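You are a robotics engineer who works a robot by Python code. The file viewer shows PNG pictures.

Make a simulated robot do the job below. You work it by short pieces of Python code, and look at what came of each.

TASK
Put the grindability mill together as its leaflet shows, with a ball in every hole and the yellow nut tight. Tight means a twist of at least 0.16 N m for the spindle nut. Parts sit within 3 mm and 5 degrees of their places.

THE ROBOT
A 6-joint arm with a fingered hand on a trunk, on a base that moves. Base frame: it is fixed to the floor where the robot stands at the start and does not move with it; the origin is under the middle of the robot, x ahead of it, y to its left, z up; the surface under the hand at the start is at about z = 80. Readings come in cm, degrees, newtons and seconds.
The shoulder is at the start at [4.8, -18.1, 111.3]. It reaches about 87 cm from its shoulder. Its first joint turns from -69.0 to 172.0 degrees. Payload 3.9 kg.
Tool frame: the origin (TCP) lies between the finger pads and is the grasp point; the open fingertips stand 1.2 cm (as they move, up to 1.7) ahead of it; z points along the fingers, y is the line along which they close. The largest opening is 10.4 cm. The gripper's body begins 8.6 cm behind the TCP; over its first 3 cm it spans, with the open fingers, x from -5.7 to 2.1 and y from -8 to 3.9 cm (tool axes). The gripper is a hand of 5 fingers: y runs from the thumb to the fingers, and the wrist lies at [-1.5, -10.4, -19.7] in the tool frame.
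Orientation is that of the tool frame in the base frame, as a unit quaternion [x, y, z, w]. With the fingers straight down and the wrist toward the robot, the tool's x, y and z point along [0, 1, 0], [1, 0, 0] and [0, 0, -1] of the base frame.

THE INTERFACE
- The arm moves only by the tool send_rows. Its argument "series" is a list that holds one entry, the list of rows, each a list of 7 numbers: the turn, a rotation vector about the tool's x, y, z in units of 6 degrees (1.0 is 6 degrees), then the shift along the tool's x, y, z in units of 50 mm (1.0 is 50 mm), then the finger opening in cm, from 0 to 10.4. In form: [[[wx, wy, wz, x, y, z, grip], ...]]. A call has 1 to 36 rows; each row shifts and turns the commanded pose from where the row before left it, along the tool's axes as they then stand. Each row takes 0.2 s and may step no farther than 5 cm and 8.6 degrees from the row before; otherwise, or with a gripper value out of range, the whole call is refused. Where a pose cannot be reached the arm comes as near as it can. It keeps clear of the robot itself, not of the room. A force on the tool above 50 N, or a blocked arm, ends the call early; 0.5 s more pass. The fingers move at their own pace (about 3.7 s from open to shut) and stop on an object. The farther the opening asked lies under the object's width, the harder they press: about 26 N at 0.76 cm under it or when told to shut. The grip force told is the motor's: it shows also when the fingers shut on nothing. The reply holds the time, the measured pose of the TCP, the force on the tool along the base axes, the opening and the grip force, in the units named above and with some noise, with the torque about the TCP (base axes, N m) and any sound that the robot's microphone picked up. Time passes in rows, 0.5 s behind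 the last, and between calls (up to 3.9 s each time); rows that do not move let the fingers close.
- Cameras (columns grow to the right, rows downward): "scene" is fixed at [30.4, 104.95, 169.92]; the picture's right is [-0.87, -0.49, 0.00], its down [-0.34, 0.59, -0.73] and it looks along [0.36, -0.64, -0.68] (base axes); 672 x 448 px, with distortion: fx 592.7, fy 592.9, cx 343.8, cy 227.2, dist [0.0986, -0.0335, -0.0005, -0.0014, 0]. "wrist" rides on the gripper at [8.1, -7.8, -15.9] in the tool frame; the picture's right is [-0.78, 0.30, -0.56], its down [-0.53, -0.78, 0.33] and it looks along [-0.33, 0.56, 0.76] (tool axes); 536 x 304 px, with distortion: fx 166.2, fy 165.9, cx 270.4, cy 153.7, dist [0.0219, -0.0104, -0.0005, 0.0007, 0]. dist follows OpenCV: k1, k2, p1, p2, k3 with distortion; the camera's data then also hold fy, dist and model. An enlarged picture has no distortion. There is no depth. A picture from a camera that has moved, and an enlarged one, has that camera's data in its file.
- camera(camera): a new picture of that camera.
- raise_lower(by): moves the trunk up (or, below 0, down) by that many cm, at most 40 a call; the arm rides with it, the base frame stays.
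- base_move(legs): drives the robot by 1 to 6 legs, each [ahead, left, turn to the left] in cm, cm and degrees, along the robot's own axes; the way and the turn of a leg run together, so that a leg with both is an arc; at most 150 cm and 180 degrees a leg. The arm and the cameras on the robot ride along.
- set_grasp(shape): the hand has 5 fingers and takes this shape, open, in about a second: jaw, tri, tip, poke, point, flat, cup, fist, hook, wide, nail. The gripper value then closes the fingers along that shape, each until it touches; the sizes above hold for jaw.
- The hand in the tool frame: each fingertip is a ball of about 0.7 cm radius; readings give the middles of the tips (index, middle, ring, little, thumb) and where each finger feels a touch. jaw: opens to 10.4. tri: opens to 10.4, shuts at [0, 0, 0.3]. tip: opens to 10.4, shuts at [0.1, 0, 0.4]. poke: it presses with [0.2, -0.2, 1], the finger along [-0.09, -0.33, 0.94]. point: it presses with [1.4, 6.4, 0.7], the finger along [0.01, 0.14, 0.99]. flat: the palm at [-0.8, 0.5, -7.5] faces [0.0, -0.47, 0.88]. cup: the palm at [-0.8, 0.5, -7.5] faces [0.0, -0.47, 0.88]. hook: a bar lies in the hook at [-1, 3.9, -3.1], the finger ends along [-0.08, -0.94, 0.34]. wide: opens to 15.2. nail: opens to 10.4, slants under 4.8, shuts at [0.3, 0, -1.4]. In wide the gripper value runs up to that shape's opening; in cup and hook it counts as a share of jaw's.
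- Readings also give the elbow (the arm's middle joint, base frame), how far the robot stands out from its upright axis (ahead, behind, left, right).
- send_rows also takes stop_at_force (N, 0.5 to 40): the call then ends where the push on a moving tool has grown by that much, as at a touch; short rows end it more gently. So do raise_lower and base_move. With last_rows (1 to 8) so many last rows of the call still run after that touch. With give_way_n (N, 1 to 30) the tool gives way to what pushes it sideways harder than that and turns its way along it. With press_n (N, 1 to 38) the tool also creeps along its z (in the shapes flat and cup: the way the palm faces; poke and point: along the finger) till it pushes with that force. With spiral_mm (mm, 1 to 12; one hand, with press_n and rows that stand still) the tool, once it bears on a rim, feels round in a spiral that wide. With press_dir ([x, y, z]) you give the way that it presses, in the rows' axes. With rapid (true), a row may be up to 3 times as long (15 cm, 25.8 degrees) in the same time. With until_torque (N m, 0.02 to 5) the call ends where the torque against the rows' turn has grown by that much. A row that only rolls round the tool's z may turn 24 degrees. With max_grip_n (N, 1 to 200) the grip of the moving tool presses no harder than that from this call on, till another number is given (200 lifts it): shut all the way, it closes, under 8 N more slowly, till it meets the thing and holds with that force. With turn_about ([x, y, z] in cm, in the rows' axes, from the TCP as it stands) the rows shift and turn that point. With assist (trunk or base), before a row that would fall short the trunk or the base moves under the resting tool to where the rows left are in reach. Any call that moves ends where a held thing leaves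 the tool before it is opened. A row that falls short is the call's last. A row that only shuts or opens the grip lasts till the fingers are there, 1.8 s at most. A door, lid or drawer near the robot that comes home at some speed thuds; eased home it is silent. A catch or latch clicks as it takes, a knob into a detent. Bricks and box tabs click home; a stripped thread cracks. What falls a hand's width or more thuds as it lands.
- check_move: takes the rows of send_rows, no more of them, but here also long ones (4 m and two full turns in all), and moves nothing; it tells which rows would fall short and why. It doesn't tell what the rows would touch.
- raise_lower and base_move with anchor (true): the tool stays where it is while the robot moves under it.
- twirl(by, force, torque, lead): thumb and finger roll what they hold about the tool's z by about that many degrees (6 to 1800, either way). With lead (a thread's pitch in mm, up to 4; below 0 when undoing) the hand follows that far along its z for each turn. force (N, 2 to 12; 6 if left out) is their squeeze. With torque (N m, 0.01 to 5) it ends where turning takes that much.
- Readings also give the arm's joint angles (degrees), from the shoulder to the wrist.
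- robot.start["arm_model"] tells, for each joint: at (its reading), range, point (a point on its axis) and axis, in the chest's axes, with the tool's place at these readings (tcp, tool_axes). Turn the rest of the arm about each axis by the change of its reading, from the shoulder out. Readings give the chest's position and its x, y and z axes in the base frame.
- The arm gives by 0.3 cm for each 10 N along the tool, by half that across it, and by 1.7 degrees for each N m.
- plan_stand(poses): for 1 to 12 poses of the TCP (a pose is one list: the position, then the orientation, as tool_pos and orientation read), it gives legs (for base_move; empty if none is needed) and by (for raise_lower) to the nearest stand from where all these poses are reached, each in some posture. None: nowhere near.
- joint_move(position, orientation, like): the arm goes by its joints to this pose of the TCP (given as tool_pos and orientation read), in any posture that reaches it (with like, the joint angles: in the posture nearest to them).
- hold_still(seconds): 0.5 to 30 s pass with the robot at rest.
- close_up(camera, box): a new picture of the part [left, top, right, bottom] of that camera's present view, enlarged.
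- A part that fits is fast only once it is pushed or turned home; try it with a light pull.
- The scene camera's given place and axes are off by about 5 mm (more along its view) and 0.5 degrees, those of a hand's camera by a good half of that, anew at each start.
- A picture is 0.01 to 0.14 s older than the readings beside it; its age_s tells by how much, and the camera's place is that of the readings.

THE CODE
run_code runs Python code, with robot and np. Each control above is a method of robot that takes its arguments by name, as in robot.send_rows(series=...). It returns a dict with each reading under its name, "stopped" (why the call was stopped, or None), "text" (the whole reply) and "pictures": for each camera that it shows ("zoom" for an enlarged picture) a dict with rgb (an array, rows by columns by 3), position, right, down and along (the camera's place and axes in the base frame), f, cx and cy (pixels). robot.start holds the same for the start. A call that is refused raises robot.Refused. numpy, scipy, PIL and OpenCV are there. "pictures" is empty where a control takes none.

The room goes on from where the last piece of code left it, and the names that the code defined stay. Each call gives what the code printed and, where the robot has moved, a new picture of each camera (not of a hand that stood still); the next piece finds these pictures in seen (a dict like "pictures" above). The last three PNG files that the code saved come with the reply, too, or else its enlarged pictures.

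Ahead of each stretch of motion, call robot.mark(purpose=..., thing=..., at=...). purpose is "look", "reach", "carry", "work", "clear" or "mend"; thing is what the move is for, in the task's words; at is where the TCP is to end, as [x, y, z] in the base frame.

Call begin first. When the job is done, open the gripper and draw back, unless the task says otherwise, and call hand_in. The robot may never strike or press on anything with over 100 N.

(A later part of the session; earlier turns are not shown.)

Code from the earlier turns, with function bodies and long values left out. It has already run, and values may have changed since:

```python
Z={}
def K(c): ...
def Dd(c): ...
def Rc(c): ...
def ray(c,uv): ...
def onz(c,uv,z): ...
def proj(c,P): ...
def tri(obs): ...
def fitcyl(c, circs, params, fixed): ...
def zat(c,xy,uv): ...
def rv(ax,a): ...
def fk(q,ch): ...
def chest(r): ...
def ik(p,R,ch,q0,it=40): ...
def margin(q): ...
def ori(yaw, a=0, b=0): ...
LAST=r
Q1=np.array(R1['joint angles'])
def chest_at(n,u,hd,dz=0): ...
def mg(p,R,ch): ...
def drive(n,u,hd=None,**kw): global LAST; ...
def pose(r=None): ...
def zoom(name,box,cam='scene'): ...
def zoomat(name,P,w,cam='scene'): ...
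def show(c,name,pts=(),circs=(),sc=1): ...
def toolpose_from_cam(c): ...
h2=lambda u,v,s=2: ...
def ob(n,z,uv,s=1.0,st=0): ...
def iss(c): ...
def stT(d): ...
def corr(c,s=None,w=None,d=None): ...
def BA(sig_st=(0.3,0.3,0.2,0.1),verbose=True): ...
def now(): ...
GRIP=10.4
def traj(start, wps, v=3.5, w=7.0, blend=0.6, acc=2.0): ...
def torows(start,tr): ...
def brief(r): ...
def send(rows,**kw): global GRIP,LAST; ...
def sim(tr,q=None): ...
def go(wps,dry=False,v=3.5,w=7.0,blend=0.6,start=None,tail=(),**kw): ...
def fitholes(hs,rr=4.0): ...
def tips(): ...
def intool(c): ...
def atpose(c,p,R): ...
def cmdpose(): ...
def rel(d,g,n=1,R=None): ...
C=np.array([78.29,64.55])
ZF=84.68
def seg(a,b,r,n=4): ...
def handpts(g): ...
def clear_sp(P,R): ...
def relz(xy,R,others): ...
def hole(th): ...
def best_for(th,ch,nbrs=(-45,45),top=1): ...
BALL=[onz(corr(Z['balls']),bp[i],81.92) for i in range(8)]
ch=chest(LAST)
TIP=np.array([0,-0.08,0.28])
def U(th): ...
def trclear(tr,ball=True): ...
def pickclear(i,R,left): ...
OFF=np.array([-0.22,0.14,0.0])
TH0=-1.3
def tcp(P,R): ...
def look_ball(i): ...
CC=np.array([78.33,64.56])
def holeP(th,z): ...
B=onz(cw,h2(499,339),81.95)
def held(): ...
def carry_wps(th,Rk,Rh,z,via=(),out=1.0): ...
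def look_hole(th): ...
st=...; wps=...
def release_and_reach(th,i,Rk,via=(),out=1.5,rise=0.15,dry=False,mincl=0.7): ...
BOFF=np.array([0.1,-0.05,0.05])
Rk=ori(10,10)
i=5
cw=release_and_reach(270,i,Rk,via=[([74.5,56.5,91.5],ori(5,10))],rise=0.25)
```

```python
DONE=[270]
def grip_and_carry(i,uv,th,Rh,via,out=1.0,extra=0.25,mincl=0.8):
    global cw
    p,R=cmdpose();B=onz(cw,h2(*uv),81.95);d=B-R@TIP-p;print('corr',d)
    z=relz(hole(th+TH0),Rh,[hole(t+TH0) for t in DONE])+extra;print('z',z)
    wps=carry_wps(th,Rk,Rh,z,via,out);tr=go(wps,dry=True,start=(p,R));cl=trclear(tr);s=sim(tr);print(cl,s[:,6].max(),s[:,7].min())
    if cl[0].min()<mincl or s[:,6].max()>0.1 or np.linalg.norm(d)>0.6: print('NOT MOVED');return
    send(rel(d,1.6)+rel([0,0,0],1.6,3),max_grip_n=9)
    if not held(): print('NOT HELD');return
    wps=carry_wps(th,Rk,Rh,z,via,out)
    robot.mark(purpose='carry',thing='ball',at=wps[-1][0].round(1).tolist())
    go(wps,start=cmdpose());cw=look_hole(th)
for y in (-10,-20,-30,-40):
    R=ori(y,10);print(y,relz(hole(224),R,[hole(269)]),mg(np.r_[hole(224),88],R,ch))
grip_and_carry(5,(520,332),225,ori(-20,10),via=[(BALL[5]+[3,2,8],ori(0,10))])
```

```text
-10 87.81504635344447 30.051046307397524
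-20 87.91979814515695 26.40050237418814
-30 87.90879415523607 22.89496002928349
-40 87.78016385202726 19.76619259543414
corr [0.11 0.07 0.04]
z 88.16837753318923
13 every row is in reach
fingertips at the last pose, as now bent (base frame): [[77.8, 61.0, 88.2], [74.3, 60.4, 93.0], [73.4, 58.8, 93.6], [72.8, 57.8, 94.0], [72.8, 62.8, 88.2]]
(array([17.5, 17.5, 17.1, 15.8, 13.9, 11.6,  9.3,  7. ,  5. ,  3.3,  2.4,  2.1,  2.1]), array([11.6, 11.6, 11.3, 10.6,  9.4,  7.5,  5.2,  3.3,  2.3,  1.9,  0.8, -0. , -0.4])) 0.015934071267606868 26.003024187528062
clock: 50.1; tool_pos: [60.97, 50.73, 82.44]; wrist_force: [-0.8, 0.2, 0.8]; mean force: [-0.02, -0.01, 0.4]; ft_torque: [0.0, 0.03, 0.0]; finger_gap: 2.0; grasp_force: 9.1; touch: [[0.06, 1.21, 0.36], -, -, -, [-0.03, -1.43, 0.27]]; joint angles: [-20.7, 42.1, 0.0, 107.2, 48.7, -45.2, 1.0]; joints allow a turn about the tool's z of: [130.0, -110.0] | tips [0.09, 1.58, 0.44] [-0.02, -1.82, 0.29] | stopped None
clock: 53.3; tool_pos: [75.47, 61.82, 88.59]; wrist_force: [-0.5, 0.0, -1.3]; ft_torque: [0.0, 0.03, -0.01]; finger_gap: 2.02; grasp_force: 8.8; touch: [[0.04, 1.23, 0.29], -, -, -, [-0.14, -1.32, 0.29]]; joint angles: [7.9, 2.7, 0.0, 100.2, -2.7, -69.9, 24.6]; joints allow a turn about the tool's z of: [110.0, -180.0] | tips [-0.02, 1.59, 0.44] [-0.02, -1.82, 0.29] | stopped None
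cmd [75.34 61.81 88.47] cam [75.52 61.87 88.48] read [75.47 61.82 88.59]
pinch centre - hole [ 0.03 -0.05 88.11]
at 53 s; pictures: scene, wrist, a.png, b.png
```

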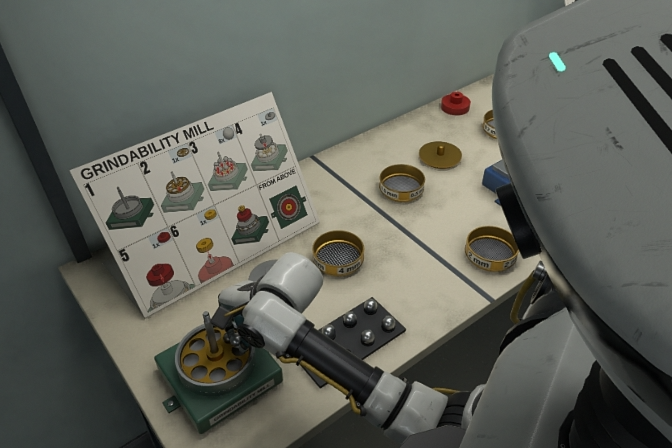

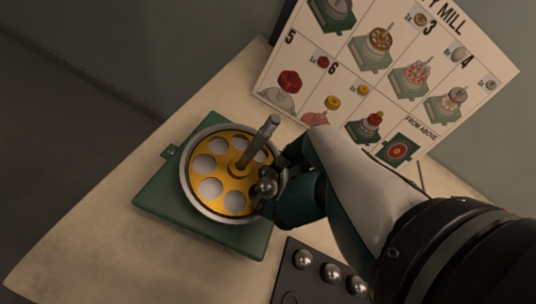

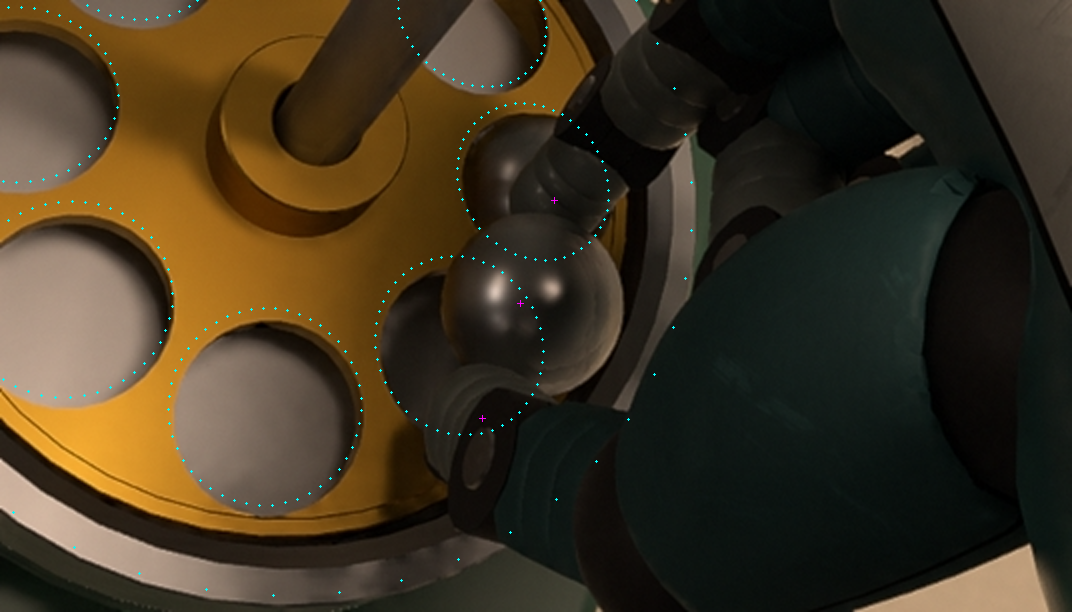

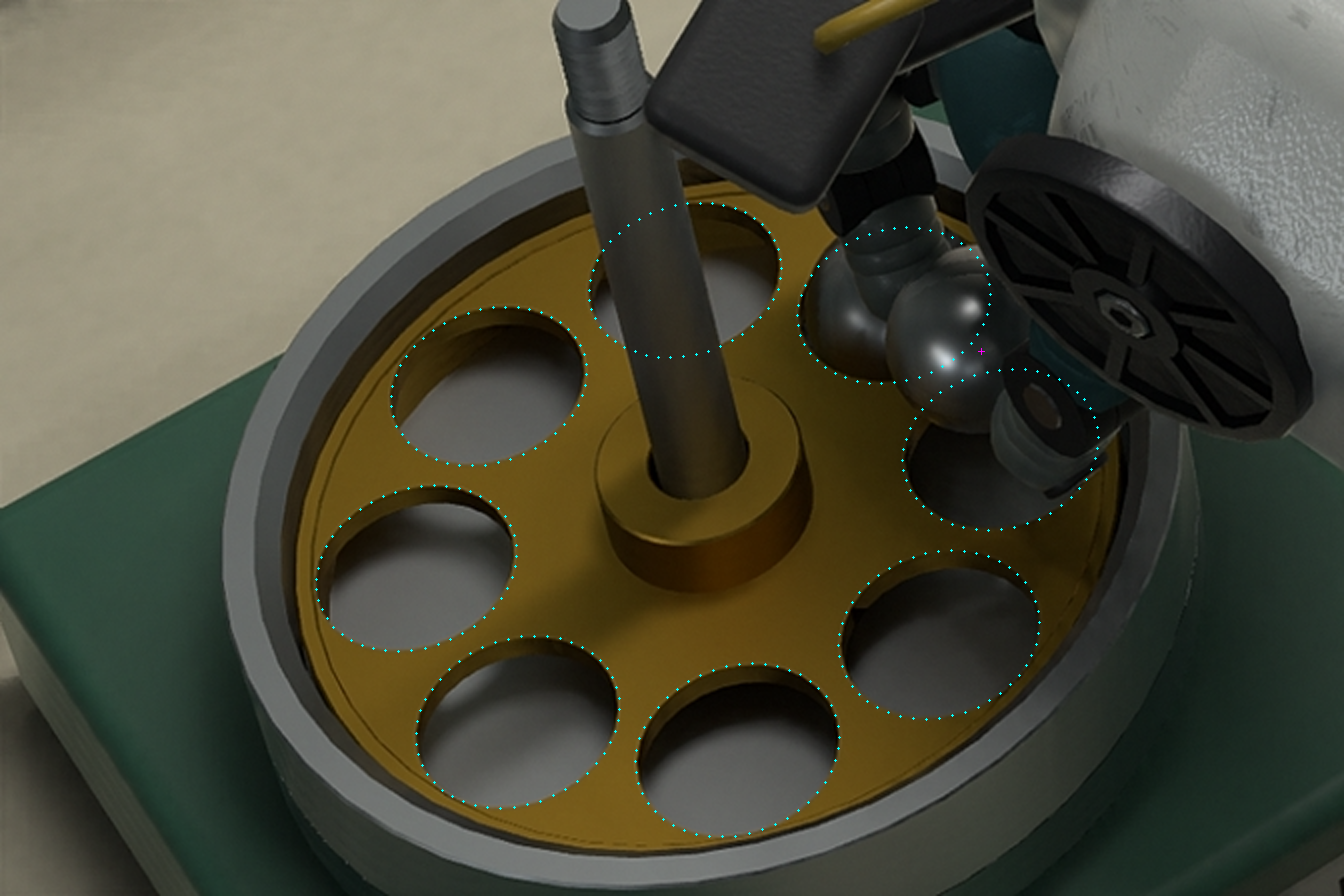

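```python
print(onz(corr(Z['sh']),h2(980,338),88.3)-holeP(225,0))
Rk=ori(5,10);i=6
cw=release_and_reach(225,i,Rk,via=[],rise=-0.15);DONE.append(225)
```

```text
[ 0.06 -0.1  88.3 ]
14 every row is in reach
fingertips at the last pose, as now bent (base frame): [[60.5, 46.3, 82.0], [58.9, 44.2, 88.1], [58.7, 42.5, 88.4], [58.8, 41.2, 88.7], [57.0, 46.0, 82.1]]
(array([ 2.3,  3. ,  4.6,  7.3, 10.2, 13.3, 16.4, 19.5, 21.5, 22.3, 22.5, 22.5, 22.5, 22.4]), array([ 0.4,  1.7,  2.5,  3.2,  5.5,  8.3, 11.1, 14. , 15.9, 16.5, 16.6, 16.6, 16.6, 16.5])) 0.01341630759737799 26.27858121694977
clock: 54.0; tool_pos: [75.47, 61.73, 88.43]; wrist_force: [-0.3, 0.5, 0.5]; ft_torque: [-0.01, 0.01, 0.03]; finger_gap: 2.7; grasp_force: 0.0; touch: [[-0.24, 1.98, 1.04], -, -, -, -]; joint angles: [7.8, 2.7, 0.0, 100.1, -2.7, -69.7, 24.6]; joints allow a turn about the tool's z of: [110.0, -180.0] | tips [0.01, 1.91, 0.42] [-0.07, -2.31, 0.3] | stopped None
clock: 57.8; tool_pos: [58.91, 46.13, 82.29]; wrist_force: [-0.5, -0.4, -0.2]; ft_torque: [-0.04, -0.03, 0.01]; finger_gap: 3.87; grasp_force: 0.1; joint angles: [-28.5, 51.7, 0.0, 105.6, 51.4, -33.7, 8.7]; joints allow a turn about the tool's z of: [130.0, -110.0] | tips [-0.04, 2.54, 0.44] [0.06, -2.53, 0.31] | stopped None
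cmd [58.92 46.07 82.24] cam [58.95 46.11 82.28] read [58.91 46.13 82.29]
at 58 s; pictures: scene, wrist, a.png, b.png, c.png
```

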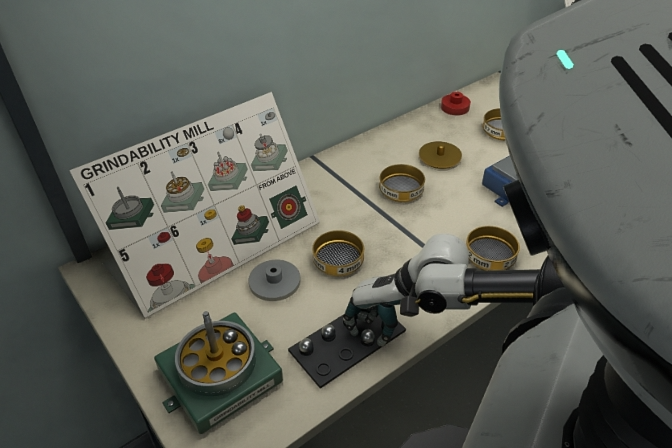

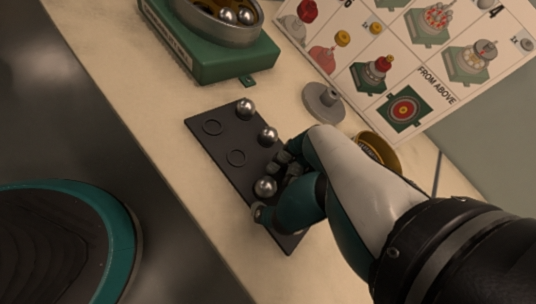

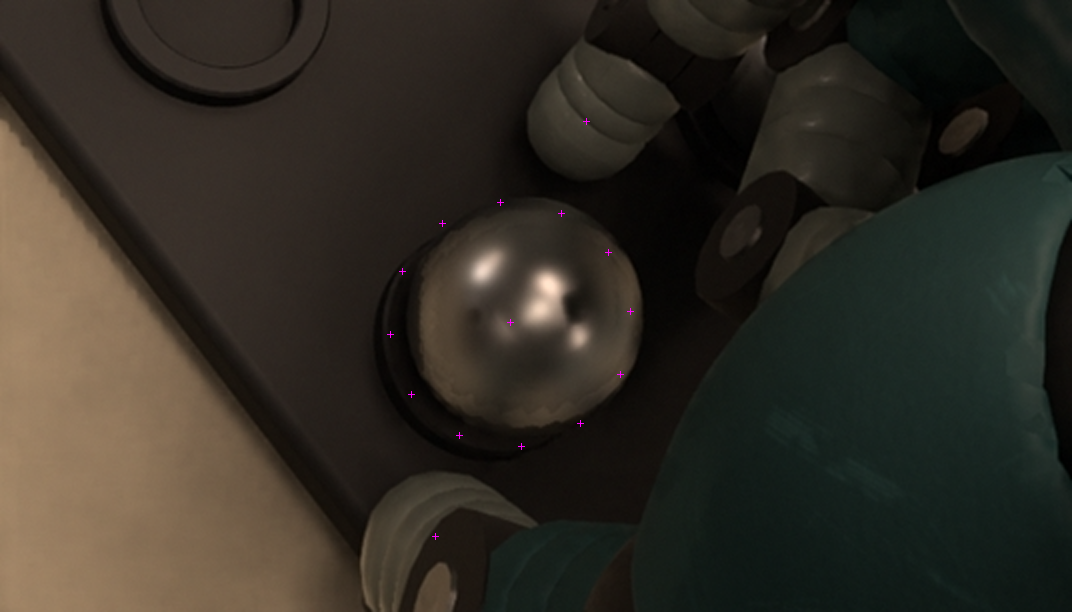

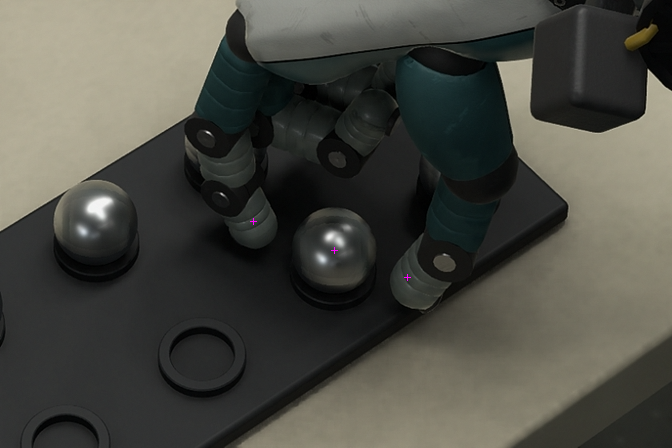

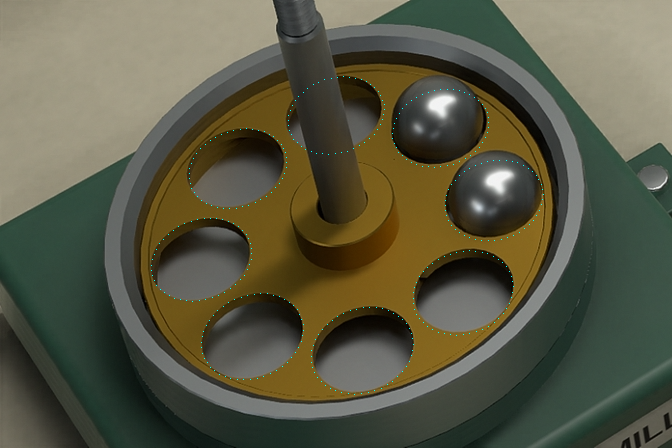

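```python
for y,a in [(-35,15),(-35,20),(-40,15),(-30,20),(-25,25)]:
    R=ori(y,a);z=relz(hole(179),R,[hole(224)]);print(y,a,z,clear_sp(np.r_[hole(179),z],R),mg(np.r_[hole(179),88],R,ch))
grip_and_carry(6,(525,314),180,ori(-35,18),via=[(BALL[6]+[2.5,3,8],ori(-5,12))],extra=0.25)
```

```text
-35 15 87.49931851652579 0.9985409789889805 18.1382524840511
-35 20 87.49879385241572 1.0520871138315997 20.413945738681562
-40 15 87.49931851652579 1.236635269488017 16.38584715103444
-30 20 87.49879385241572 0.8206835160487664 22.565780718739084
-25 25 87.49812615574074 0.6440202422003487 27.621195125999186
corr [ 0.08 -0.05 -0.01]
z 87.7490211303259
15 would fall short: row 12, 13, 14 (row 12: the arm would meet the robot's body; short by 1.5 cm and 2.0 degrees; the last pose is in reach with the trunk moved by -15.0 cm; with assist the robot looks for a place from which the rows are in reach)
fingertips at the last pose, as now bent (base frame): [[76.3, 63.3, 87.6], [72.4, 63.0, 92.3], [71.2, 61.8, 92.5], [70.4, 60.8, 92.8], [72.0, 66.3, 87.7]]
(array([22.5, 22.4, 21.9, 20.3, 18.2, 15.8, 13.3, 10.9,  8.4,  6. ,  3.5,  1.8,  1.1,  1. ,  1. ]), array([16.6, 16.5, 16.1, 15. , 13.4, 11.1,  8.6,  6.2,  4. ,  2.7,  2.1,  1.6,  0.5, -0.4, -0.8])) 0.016354948791917383 18.54179069576342
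clock: 59.6; tool_pos: [58.83, 46.12, 82.27]; wrist_force: [-0.8, 0.0, 0.0]; mean force: [-0.22, -0.1, -0.58]; ft_torque: [0.02, -0.01, 0.0]; finger_gap: 2.04; grasp_force: 8.5; touch: [[0.18, 1.24, 0.28], -, -, -, [0.01, -1.28, 0.21]]; joint angles: [-28.3, 51.6, 0.0, 105.5, 51.5, -33.8, 8.5]; joints allow a turn about the tool's z of: [130.0, -110.0] | tips [-0.04, 1.66, 0.42] [0.06, -1.77, 0.31] | stopped None
clock: 62.5; tool_pos: [72.43, 63.33, 91.02]; wrist_force: [0.1, 0.5, -0.9]; ft_torque: [-0.02, -0.02, 0.01]; finger_gap: 2.04; grasp_force: 9.3; touch: [[0.18, 1.17, 0.31], -, -, -, [0.01, -1.34, 0.17]]; joint angles: [1.6, -0.8, 0.0, 110.5, -8.1, -72.1, 38.2]; out of reach, approached as far as the arm can: row 12 (row 12: the arm would meet the robot's body; short by 1.6 cm and 2.0 degrees); joints allow a turn about the tool's z of: [0.0, -150.0] | tips [-0.04, 1.66, 0.42] [0.06, -1.77, 0.31] | stopped None
cmd [72.26 63.43 90.88] cam [72.4  63.44 90.91] read [72.43 63.33 91.02]
pinch centre - hole [-1.84 -1.23 90.54]
at 62 s; pictures: scene, wrist, a.png, b.png
```

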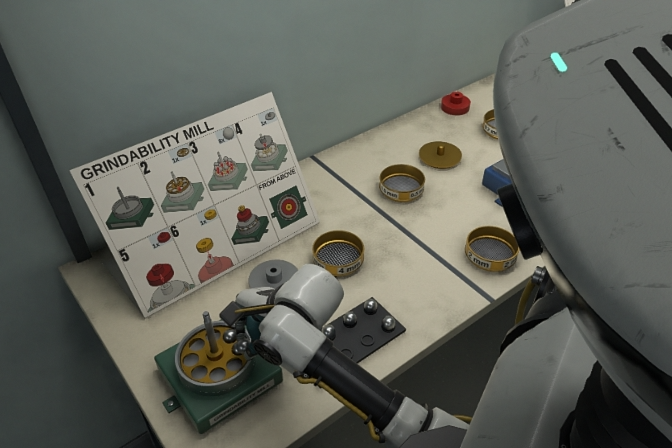

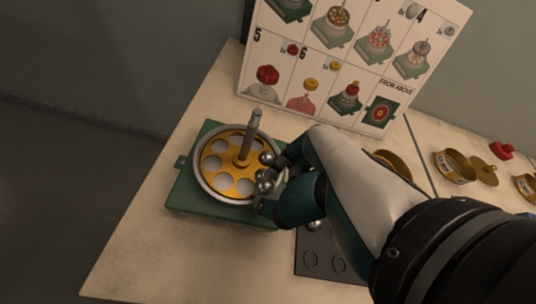

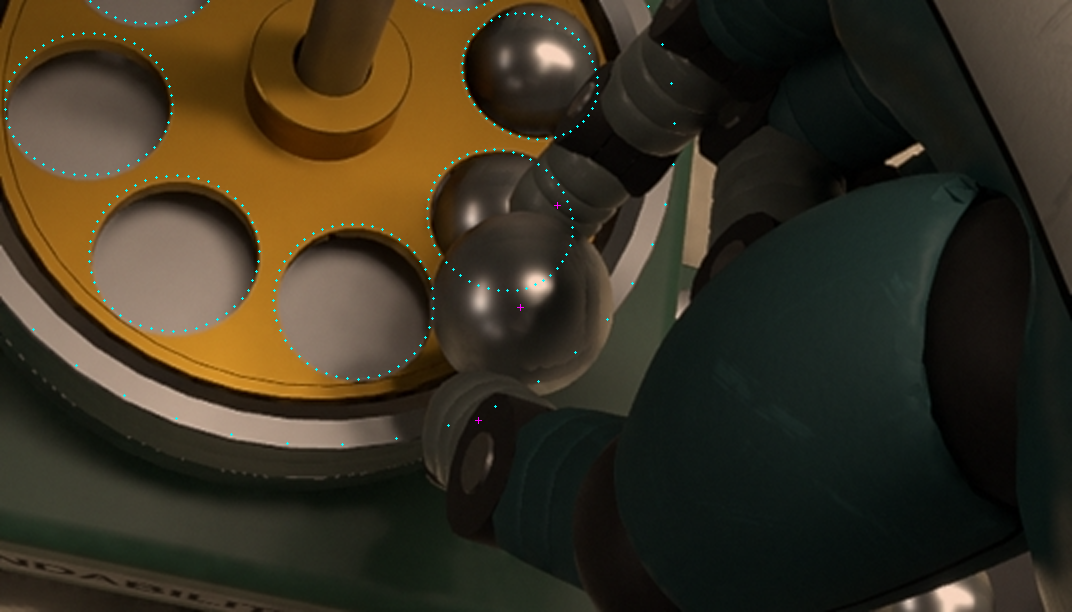

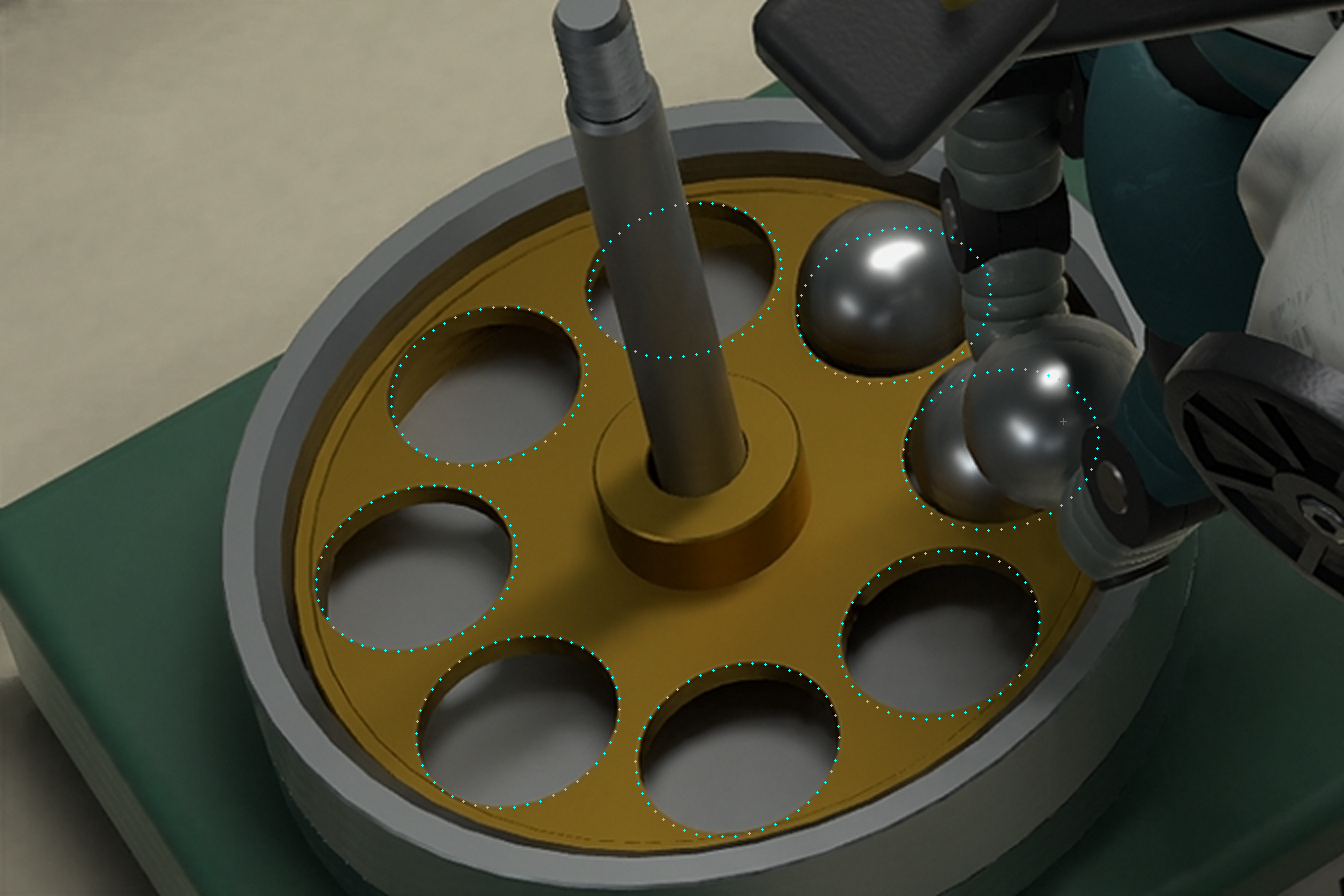

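```python
def go(wps,dry=False,v=3.5,w=7.0,blend=0.6,start=None,tail=(),**kw):
    global OKM
    st=start or cmdpose();tr=traj(st,wps,v,w,blend);rows=torows(st,tr)+list(tail)
    ck=robot.check_move(series=[rows[:36]])['text'];OKM=ck.startswith('every row is in reach')
    if dry: print(len(rows),ck.split('\n')[0]);return tr
    if not OKM: raise RuntimeError(ck)
    return send(rows,**kw)
def reach_ok(P,R,st):
    tr=traj(st,[(P,R,GRIP)],v=5,w=8);return robot.check_move(series=[torows(st,tr)[:36]])['text'].split('\n')[0][:110]
def cands(th,ch,nb_,top=6,q2min=3):
    xy=hole(th+TH0);out=[]
    for y in range(-60,91,10):
        for a in (-35,-28,-20,0,10,20,30,38):
            for b in (-15,0,15):
                R=ori(y,a,b);z=relz(xy,R,[hole(t+TH0) for t in nb_]);cl=clear_sp(np.r_[xy,z+.2],R)
                if cl<0.7 or z>88.1:continue
                q,e=ik(np.r_[xy,z+.3],R,ch,Q1,60);q2,e2=ik(np.r_[xy,91.3]+U(th),R,ch,q,30)
                if max(e,e2)>0.1 or min(q[1],q2[1])<q2min or min(margin(q),margin(q2))<5 or q[3]<25:continue
                out.append((abs(y-10)/60+abs(a-5)/60+abs(b)/30+(z-87)-min(cl,1.5)*.7,y,a,b,z,cl,q[1],min(margin(q),margin(q2))))
    return np.array(sorted(out)[:top])
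ch=chest(LAST);st=cmdpose()
for th,nb_ in [(180,[225]),(135,[180]),(90,[135]),(45,[0,90])]:
    cc=cands(th,ch,nb_);print(th)
    for c_ in cc:
        R=ori(*c_[1:4]);print(c_,reach_ok(tcp(holeP(th,c_[4]+.2),R),R,st))
```

```text
180
[  0.7   70.   -35.     0.    87.08   1.6    9.92  30.05] every row is in reach
[  0.96 -30.    30.     0.    87.5    0.88   4.44  27.44] every row is in reach
[  1.03  70.   -28.     0.    87.09   0.87  11.14  32.37] every row is in reach
[  1.05  80.   -35.     0.    87.27   1.88  14.78  32.  ] every row is in reach
[  1.06  60.   -35.     0.    87.37   1.16   4.43  27.43] would fall short: row 3, 4, 5, 6, 7, 8, 9, 10, 11, 12, 13 (row 3: the arm would meet the robot's body; short b
[  1.1  -30.    38.     0.    87.5    0.88   8.29  31.29] every row is in reach
135
[  1.38  70.   -28.     0.    87.88   1.5    5.42  27.44] every row is in reach
[  1.43  90.   -28.     0.    87.54   1.42  11.95  28.8 ] every row is in reach
[  1.44  80.   -28.     0.    87.78   1.67   9.22  31.77] every row is in reach
[  1.46  90.   -20.     0.    87.55   1.2   11.06  21.55] every row is in reach
[  1.55  90.   -35.     0.    87.54   1.42  12.67  35.67] every row is in reach
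[  1.56  80.   -35.     0.    87.77   1.81   8.91  31.31] every row is in reach
90
45
[ 1.04 80.   10.    0.   87.56  1.09  7.29 18.5 ] every row is in reach
[ 1.39 90.    0.    0.   87.63  0.93  7.15 15.74] every row is in reach
at 62 s; pictures: scene, wrist
```

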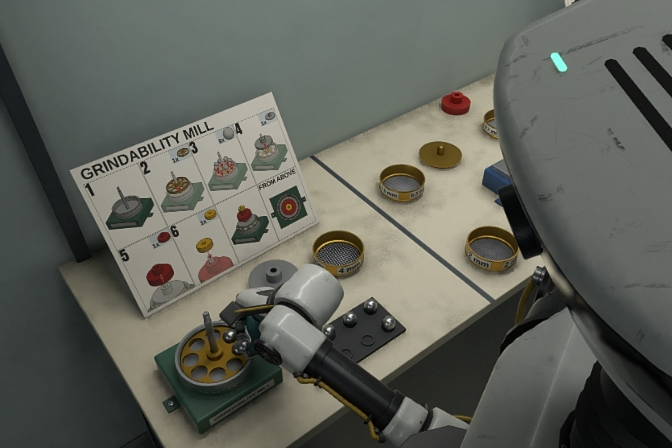

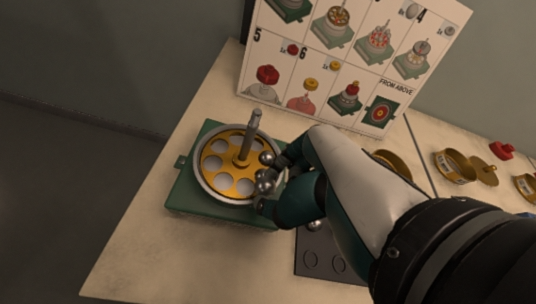

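```python
Rh=ori(-32,33);th=180
wps=[(tcp(holeP(th,89.6)+[-.4,-.3,0],Rh),Rh,1.6,1.5),(tcp(holeP(th,87.75),Rh),Rh,1.6,1.0)]
tr=go(wps,dry=True);cl=trclear(tr);print(cl)
if OKM and cl[0].min()>0.7:
    robot.mark(purpose='carry',thing='ball',at=wps[-1][0].round(1).tolist())
    go(wps);cw=look_hole(th)
```

```text
6 every row is in reach
(array([2.9, 2.4, 1.8, 1.5, 1.2, 1.2]), array([ 1.9,  1.6,  1.1,  0.3, -0.5, -0.8]))
clock: 64.2; tool_pos: [74.05, 64.58, 88.06]; wrist_force: [0.2, -0.6, -1.5]; ft_torque: [0.0, -0.03, 0.03]; finger_gap: 2.04; grasp_force: 9.2; touch: [[0.01, 1.2, 0.32], -, -, -, [-0.05, -1.36, 0.19]]; joint angles: [-2.1, 4.5, 0.0, 105.7, 5.9, -55.5, 44.8]; joints allow a turn about the tool's z of: [100.0, -170.0] | tips [-0.04, 1.66, 0.42] [0.06, -1.77, 0.31] | stopped None
cmd [74.1  64.56 87.97] cam [74.03 64.48 88.1 ] read [74.05 64.58 88.06]
pinch centre - hole [ 0.05 -0.03 87.67]
at 64 s; pictures: scene, wrist, a.png, b.png
```

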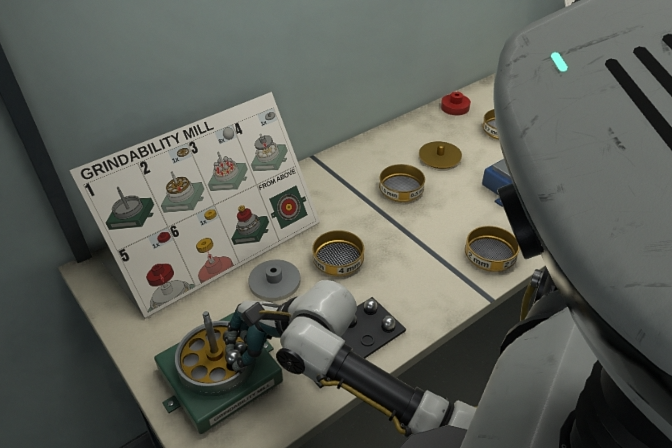

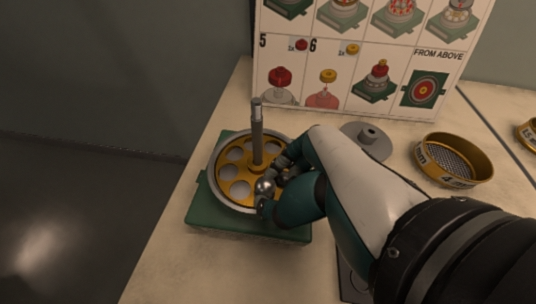

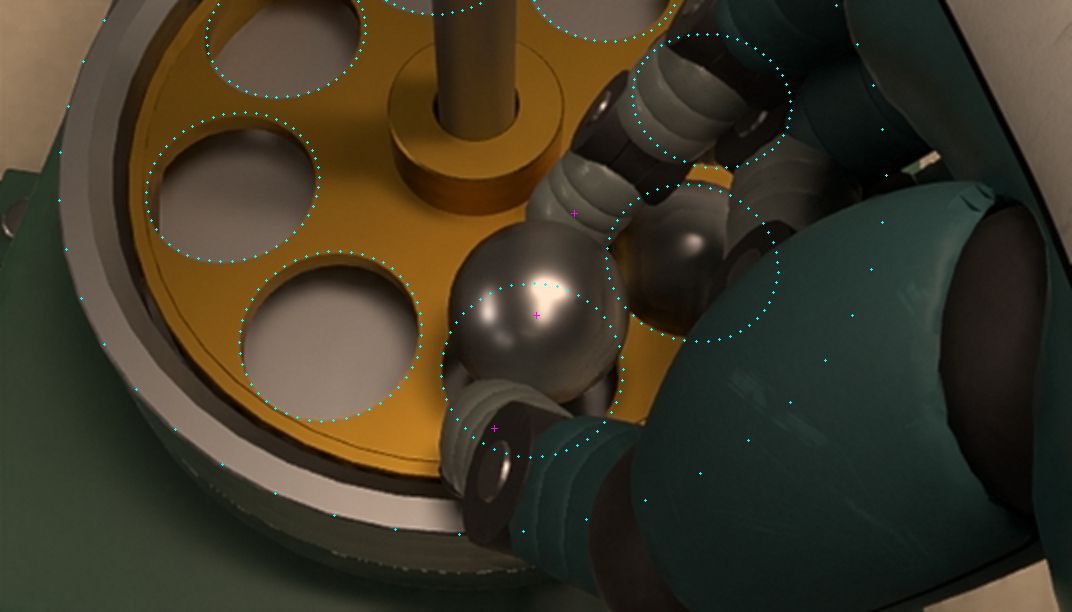

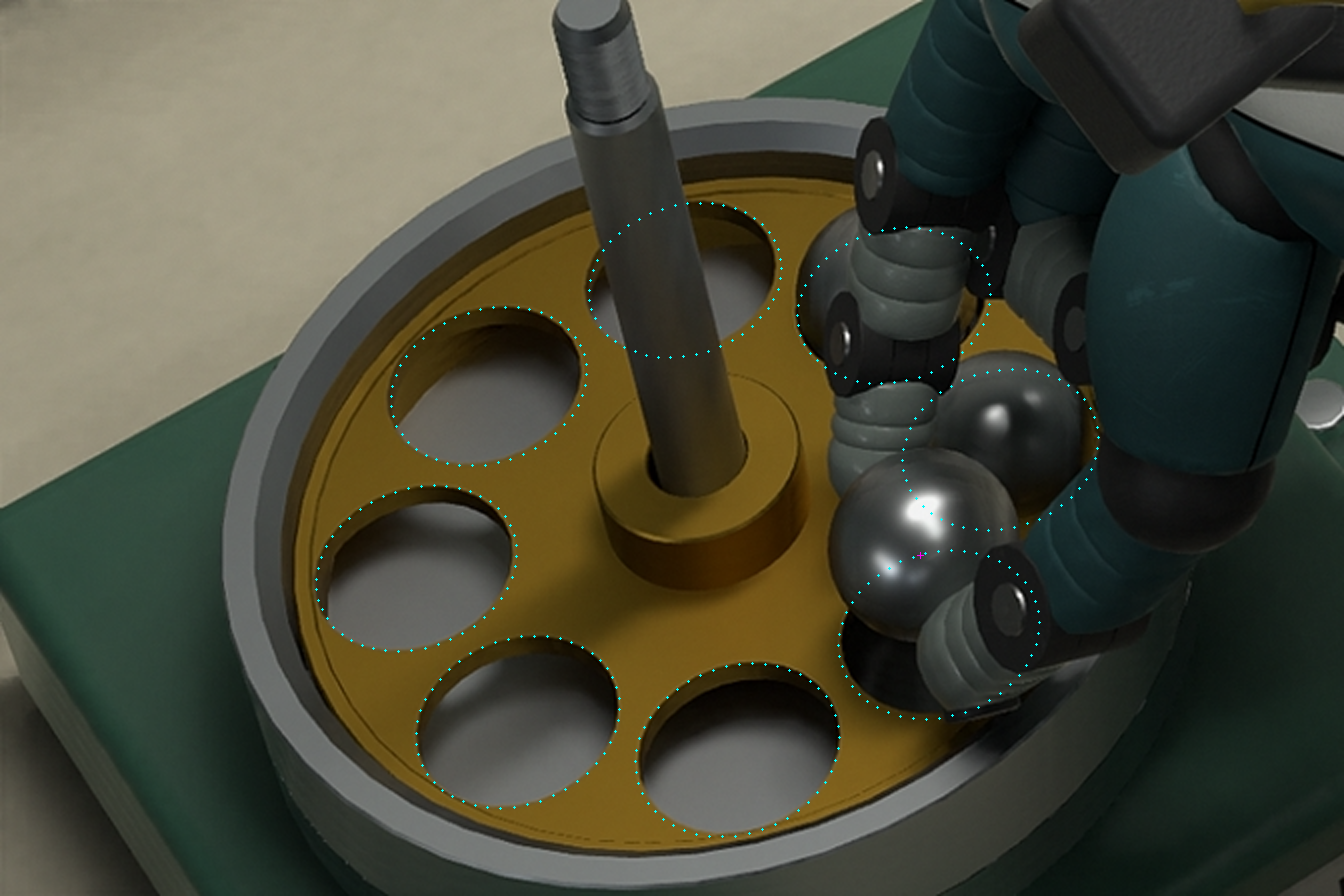

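```python
def release_and_reach(th,i,Rk,via=(),out=1.5,rise=0.0,dry=False,mincl=0.7,odir=None):
    p,Rh=cmdpose();p=p+[0,0,rise];od=U(th if odir is None else odir)
    wps=[(np.r_[p[:2],89.6]+0.3*od,Rh,3.1,1.5),(np.r_[p[:2],91.3]+out*od,Rh,3.1,2.2)]+[(tcp(P,R),R,3.8) for P,R in via]+[(tcp(BALL[i]+[1,0.5,6.5],Rk),Rk,3.8),(tcp(BALL[i]+[0,0,3.3],Rk)+BOFF,Rk,3.8,2.2),(tcp(BALL[i],Rk)+BOFF,Rk,3.8,1.1)]
    tr=go(wps,dry=True,start=(p,Rh));cl=trclear(tr,False);s=sim(tr);print(cl,s[:,6].max(),s[:,7].min(),'maxstep',np.abs(np.diff(s[:,:6],axis=0)).max(),s[-1,:6])
    if dry or not OKM or cl[0].min()<mincl: print('NOT MOVED');return
    robot.mark(purpose='clear',thing='ball',at=p.round(1).tolist())
    send(rel([0,0,rise],3.1,1));DONE.append(th)
    robot.mark(purpose='reach',thing='ball',at=wps[-1][0].round(1).tolist())
    go(wps,start=cmdpose())
    c=look_ball(i)
    show(corr(zoomat('sm',np.r_[C,87],110)),'c',[],[(holeP(t,ZF+1.24),1.35) for t in range(0,360,45)])
    return c
def grip_and_carry(i,uv,th,Rh,via,out=1.0,extra=0.2,mincl=0.8,dry=False):
    global cw
    p,R=cmdpose();B=onz(cw,h2(*uv),81.95);d=B-R@TIP-p;print('corr',d)
    z=relz(hole(th+TH0),Rh,[hole(t+TH0) for t in DONE])+extra;print('z',z)
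    wps=carry_wps(th,Rk,Rh,z,via,out);tr=go(wps,dry=True,start=(p,R));cl=trclear(tr);s=sim(tr);print(cl,s[:,6].max(),s[:,7].min(),'q2min',s[:,1].min())
    if dry or not OKM or cl[0].min()<mincl or np.linalg.norm(d)>0.6: print('NOT MOVED');return
    send(rel(d,1.6)+rel([0,0,0],1.6,3),max_grip_n=9)
    if not held(): print('NOT HELD');return
    wps=carry_wps(th,Rk,Rh,z,via,out)
    robot.mark(purpose='carry',thing='ball',at=wps[-1][0].round(1).tolist())
    go(wps,start=cmdpose());cw=look_hole(th)
BOFF=np.array([0.16,-0.06,0.05]);CC=np.array([78.38,64.52])
for ya in [(15,10),(30,10),(30,0),(15,0)]:
    print(ya);release_and_reach(180,7,ori(*ya),odir=225,dry=True)
```

```text
(15, 10)
16 would fall short: row 13, 14, 15, 16 (row 13: joint 1 at its end (1 is at the shoulder); short by 0.8 cm and 0.0 degrees; another posture of the arm reaches the last pose; with assist the robot looks for a place from which the rows are in reach)
(array([ 1.3,  1.5,  3. ,  5.8,  9. , 12. , 15.1, 18.1, 21.1, 24. , 25.9, 26.6, 26.8, 26.8, 26.8, 26.8]), array([ 0.1,  1.4,  2.5,  2.7,  4.2,  6.8,  9.7, 12.7, 15.6, 18.5, 20.3, 20.8, 20.9, 20.9, 20.9, 20.9])) 12.629265569686925 0.0 maxstep 49.44825829634395 [-66.   112.15  99.62  93.15  26.74   7.54]
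NOT MOVED
(30, 10)
18 every row is in reach
(array([ 1.3,  1.5,  2.8,  5. ,  7.5,  9.8, 12.2, 14.6, 16.9, 19.2, 21.5, 23.8, 25.4, 26.1, 26.3, 26.3, 26.3, 26.3]), array([ 0.1,  1.4,  2.5,  2.7,  3.2,  4.9,  7. ,  9.4, 11.6, 13.9, 16.1, 18.4, 19.9, 20.3, 20.4, 20.4, 20.4, 20.4])) 0.013191346108815836 27.954566299303213 maxstep 16.66742045940931 [-20.66  60.65  89.95  96.73 -45.26 -46.52]
NOT MOVED
(30, 0)
19 would fall short: row 15, 17, 18, 19 (row 15: the arm can't take that pose from this posture; short by 0.7 cm and 0.0 degrees; another posture of the arm reaches the last pose; with assist the robot looks for a place from which the rows are in reach)
(array([ 1.3,  1.5,  2.7,  4.6,  6.9,  9.1, 11.3, 13.4, 15.5, 17.6, 19.7, 21.9, 24. , 25.3, 25.9, 26. , 26.1, 26.1, 26.1]), array([ 0.1,  1.3,  2.5,  2.7,  3. ,  4.4,  6.3,  8.3, 10.4, 12.4, 14.5, 16.7, 18.7, 19.7, 20.1, 20.2, 20.2, 20.2, 20.2])) 11.242396933543283 0.0 maxstep 43.74025481906675 [-66.   112.89 101.28  94.29  24.45 -11.1 ]
NOT MOVED
(15, 0)
17 would fall short: row 11 (row 11: the arm can't take that pose from this posture; short by 1.4 cm and 3.0 degrees; another posture of the arm reaches the last pose; with assist the robot looks for a place from which the rows are in reach)
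(array([ 1.3,  1.5,  2.9,  5.3,  8.2, 10.9, 13.6, 16.3, 18.9, 21.5, 24.1, 25.6, 26.2, 26.4, 26.4, 26.4, 26.4]), array([ 0.1,  1.3,  2.5,  2.7,  3.6,  5.8,  8.4, 11.1, 13.6, 16.3, 18.8, 20. , 20.4, 20.5, 20.5, 20.5, 20.5])) 0.030884658763549976 11.379802464591535 maxstep 56.120599587119465 [-33.57  59.07 102.98  55.72 -26.74  -4.16]
NOT MOVED
at 64 s; pictures: scene, wrist
```

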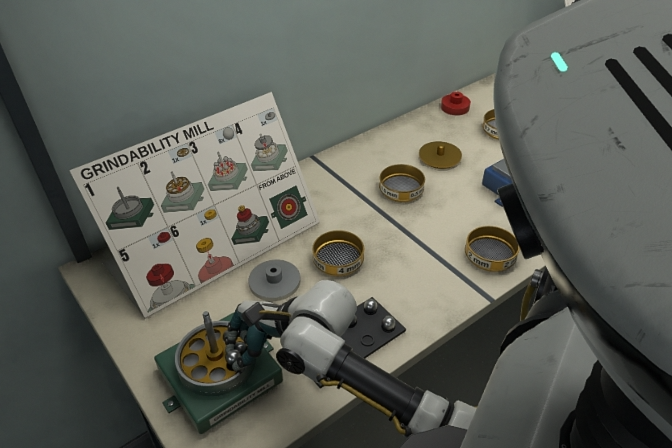

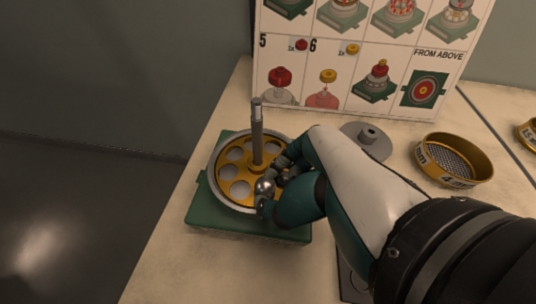

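```python
Rk=ori(38,12);print(pickclear(7,Rk,[0,1,2,3,7]))
cw=release_and_reach(180,7,Rk,odir=225)
```

```text
1.40995567845567
19 every row is in reach
(array([ 1.3,  1.5,  2.8,  4.8,  6.9,  9. , 11.1, 13.2, 15.4, 17.5, 19.6, 21.7, 23.8, 25.3, 25.9, 26.1, 26.1, 26.1, 26.1]), array([ 0.1,  1.4,  2.5,  2.7,  3. ,  4.3,  6.1,  8.1, 10.1, 12.1, 14.2, 16.3, 18.4, 19.7, 20.1, 20.2, 20.2, 20.2, 20.2])) 0.010402112863985416 27.954566299303213 maxstep 13.949022252704154 [-13.51  57.57  83.88  98.15 -57.37 -55.87]
clock: 65.4; tool_pos: [74.07, 64.57, 88.09]; wrist_force: [1.6, -0.6, 1.4]; mean force: [0.49, -0.41, 0.07]; ft_torque: [0.0, 0.04, 0.03]; finger_gap: 3.2; grasp_force: 0.0; touch: [-, -, -, -, [-0.49, -2.48, 0.97]]; joint angles: [-2.1, 4.5, 0.0, 105.7, 5.9, -55.5, 44.8]; joints allow a turn about the tool's z of: [100.0, -170.0] | tips [0.05, 2.27, 0.44] [0.05, -2.12, 0.14] | stopped None
clock: 69.5; tool_pos: [57.23, 41.38, 82.22]; wrist_force: [0.2, 0.0, 0.3]; ft_torque: [0.01, 0.0, 0.0]; finger_gap: 3.46; grasp_force: 0.0; joint angles: [-14.3, 58.1, 0.0, 85.0, 98.2, -56.4, -55.0]; joints allow a turn about the tool's z of: [160.0, -70.0] | tips [-0.02, 2.52, 0.43] [-0.03, -2.55, 0.25] | stopped None
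cmd [57.19 41.45 82.2 ] cam [57.31 41.4  82.18] read [57.23 41.38 82.22]
at 70 s; pictures: scene, wrist, a.png, b.png, c.png
```

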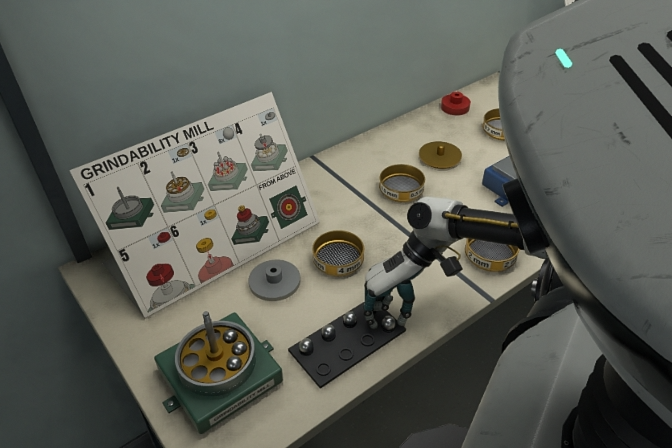

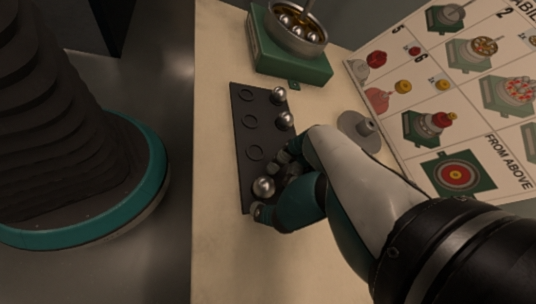

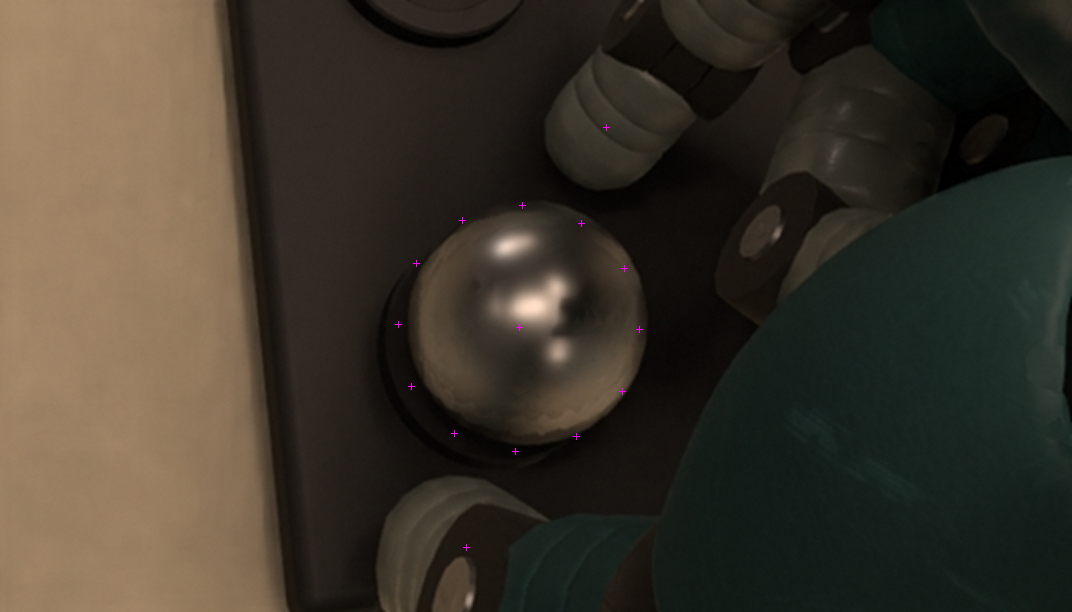

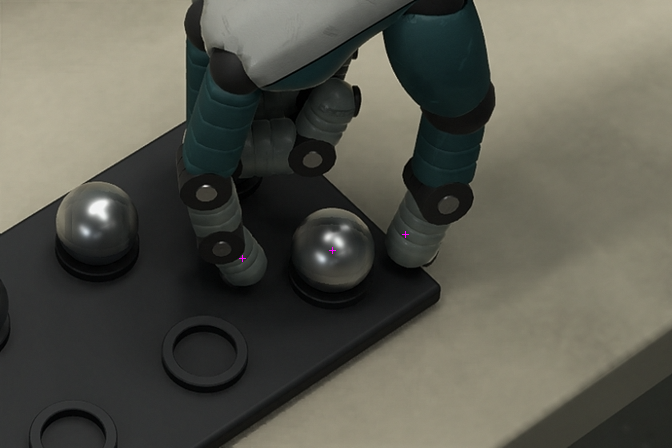

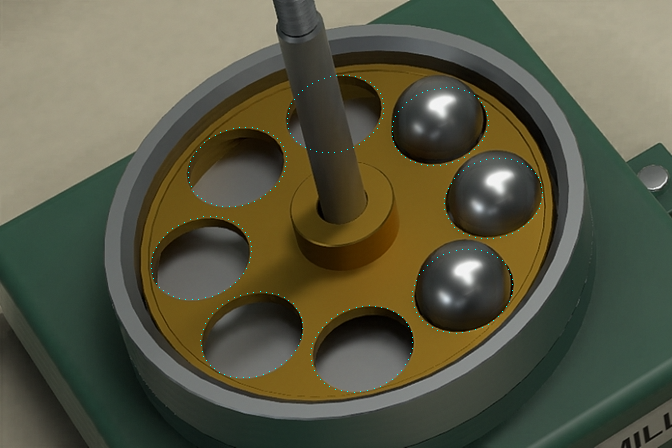

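```python
grip_and_carry(7,(527,323),315,ori(42,10),via=[(BALL[7]+[4,2,7],ori(38,12)),([79,57,91.2],ori(42,10))])
```

```text
corr [-0.15  0.07  0.02]
z 87.83805882767415
16 every row is in reach
(array([26.1, 26.1, 25.3, 23.3, 20.4, 17.2, 14. , 10.9,  8.1,  5.8,  4.5,  4. ,  3. ,  2.4,  2.2,  2.2]), array([20.2, 20.2, 19.5, 17.8, 15.4, 12.6,  9.9,  7.2,  4.9,  3.3,  2.7,  2.4,  1.8,  0.6, -0.4, -0.7])) 0.019094990685872962 29.355635337511217 q2min 14.932785566575628
clock: 70.8; tool_pos: [57.08, 41.37, 82.22]; wrist_force: [-0.1, 0.3, 0.4]; mean force: [-0.11, 0.2, -0.06]; ft_torque: [0.02, 0.0, 0.02]; finger_gap: 2.24; grasp_force: 9.2; touch: [[0.11, 1.06, 0.28], -, -, -, [0.11, -1.39, 0.22]]; joint angles: [-15.0, 58.6, 0.0, 85.5, 98.6, -55.8, -55.0]; joints allow a turn about the tool's z of: [160.0, -70.0] | tips [0.16, 1.58, 0.41] [-0.09, -1.92, 0.19] | stopped None
clock: 75.1; tool_pos: [80.95, 61.97, 88.15]; wrist_force: [0.5, -0.7, -0.2]; ft_torque: [0.02, 0.02, -0.01]; finger_gap: 2.2; grasp_force: 9.4; touch: [[0.15, 1.07, 0.34], -, -, -, [0.1, -1.53, 0.34]]; joint angles: [31.2, 15.2, 0.0, 70.4, 45.8, -81.9, -42.1]; joints allow a turn about the tool's z of: [150.0, -30.0] | tips [0.16, 1.58, 0.41] [-0.09, -1.92, 0.19] | stopped None
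cmd [80.94 61.88 88.13] cam [80.85 61.85 88.04] read [80.95 61.97 88.15]
pinch centre - hole [-0.17  0.06 87.84]
at 75 s; pictures: scene, wrist, a.png, b.png
```

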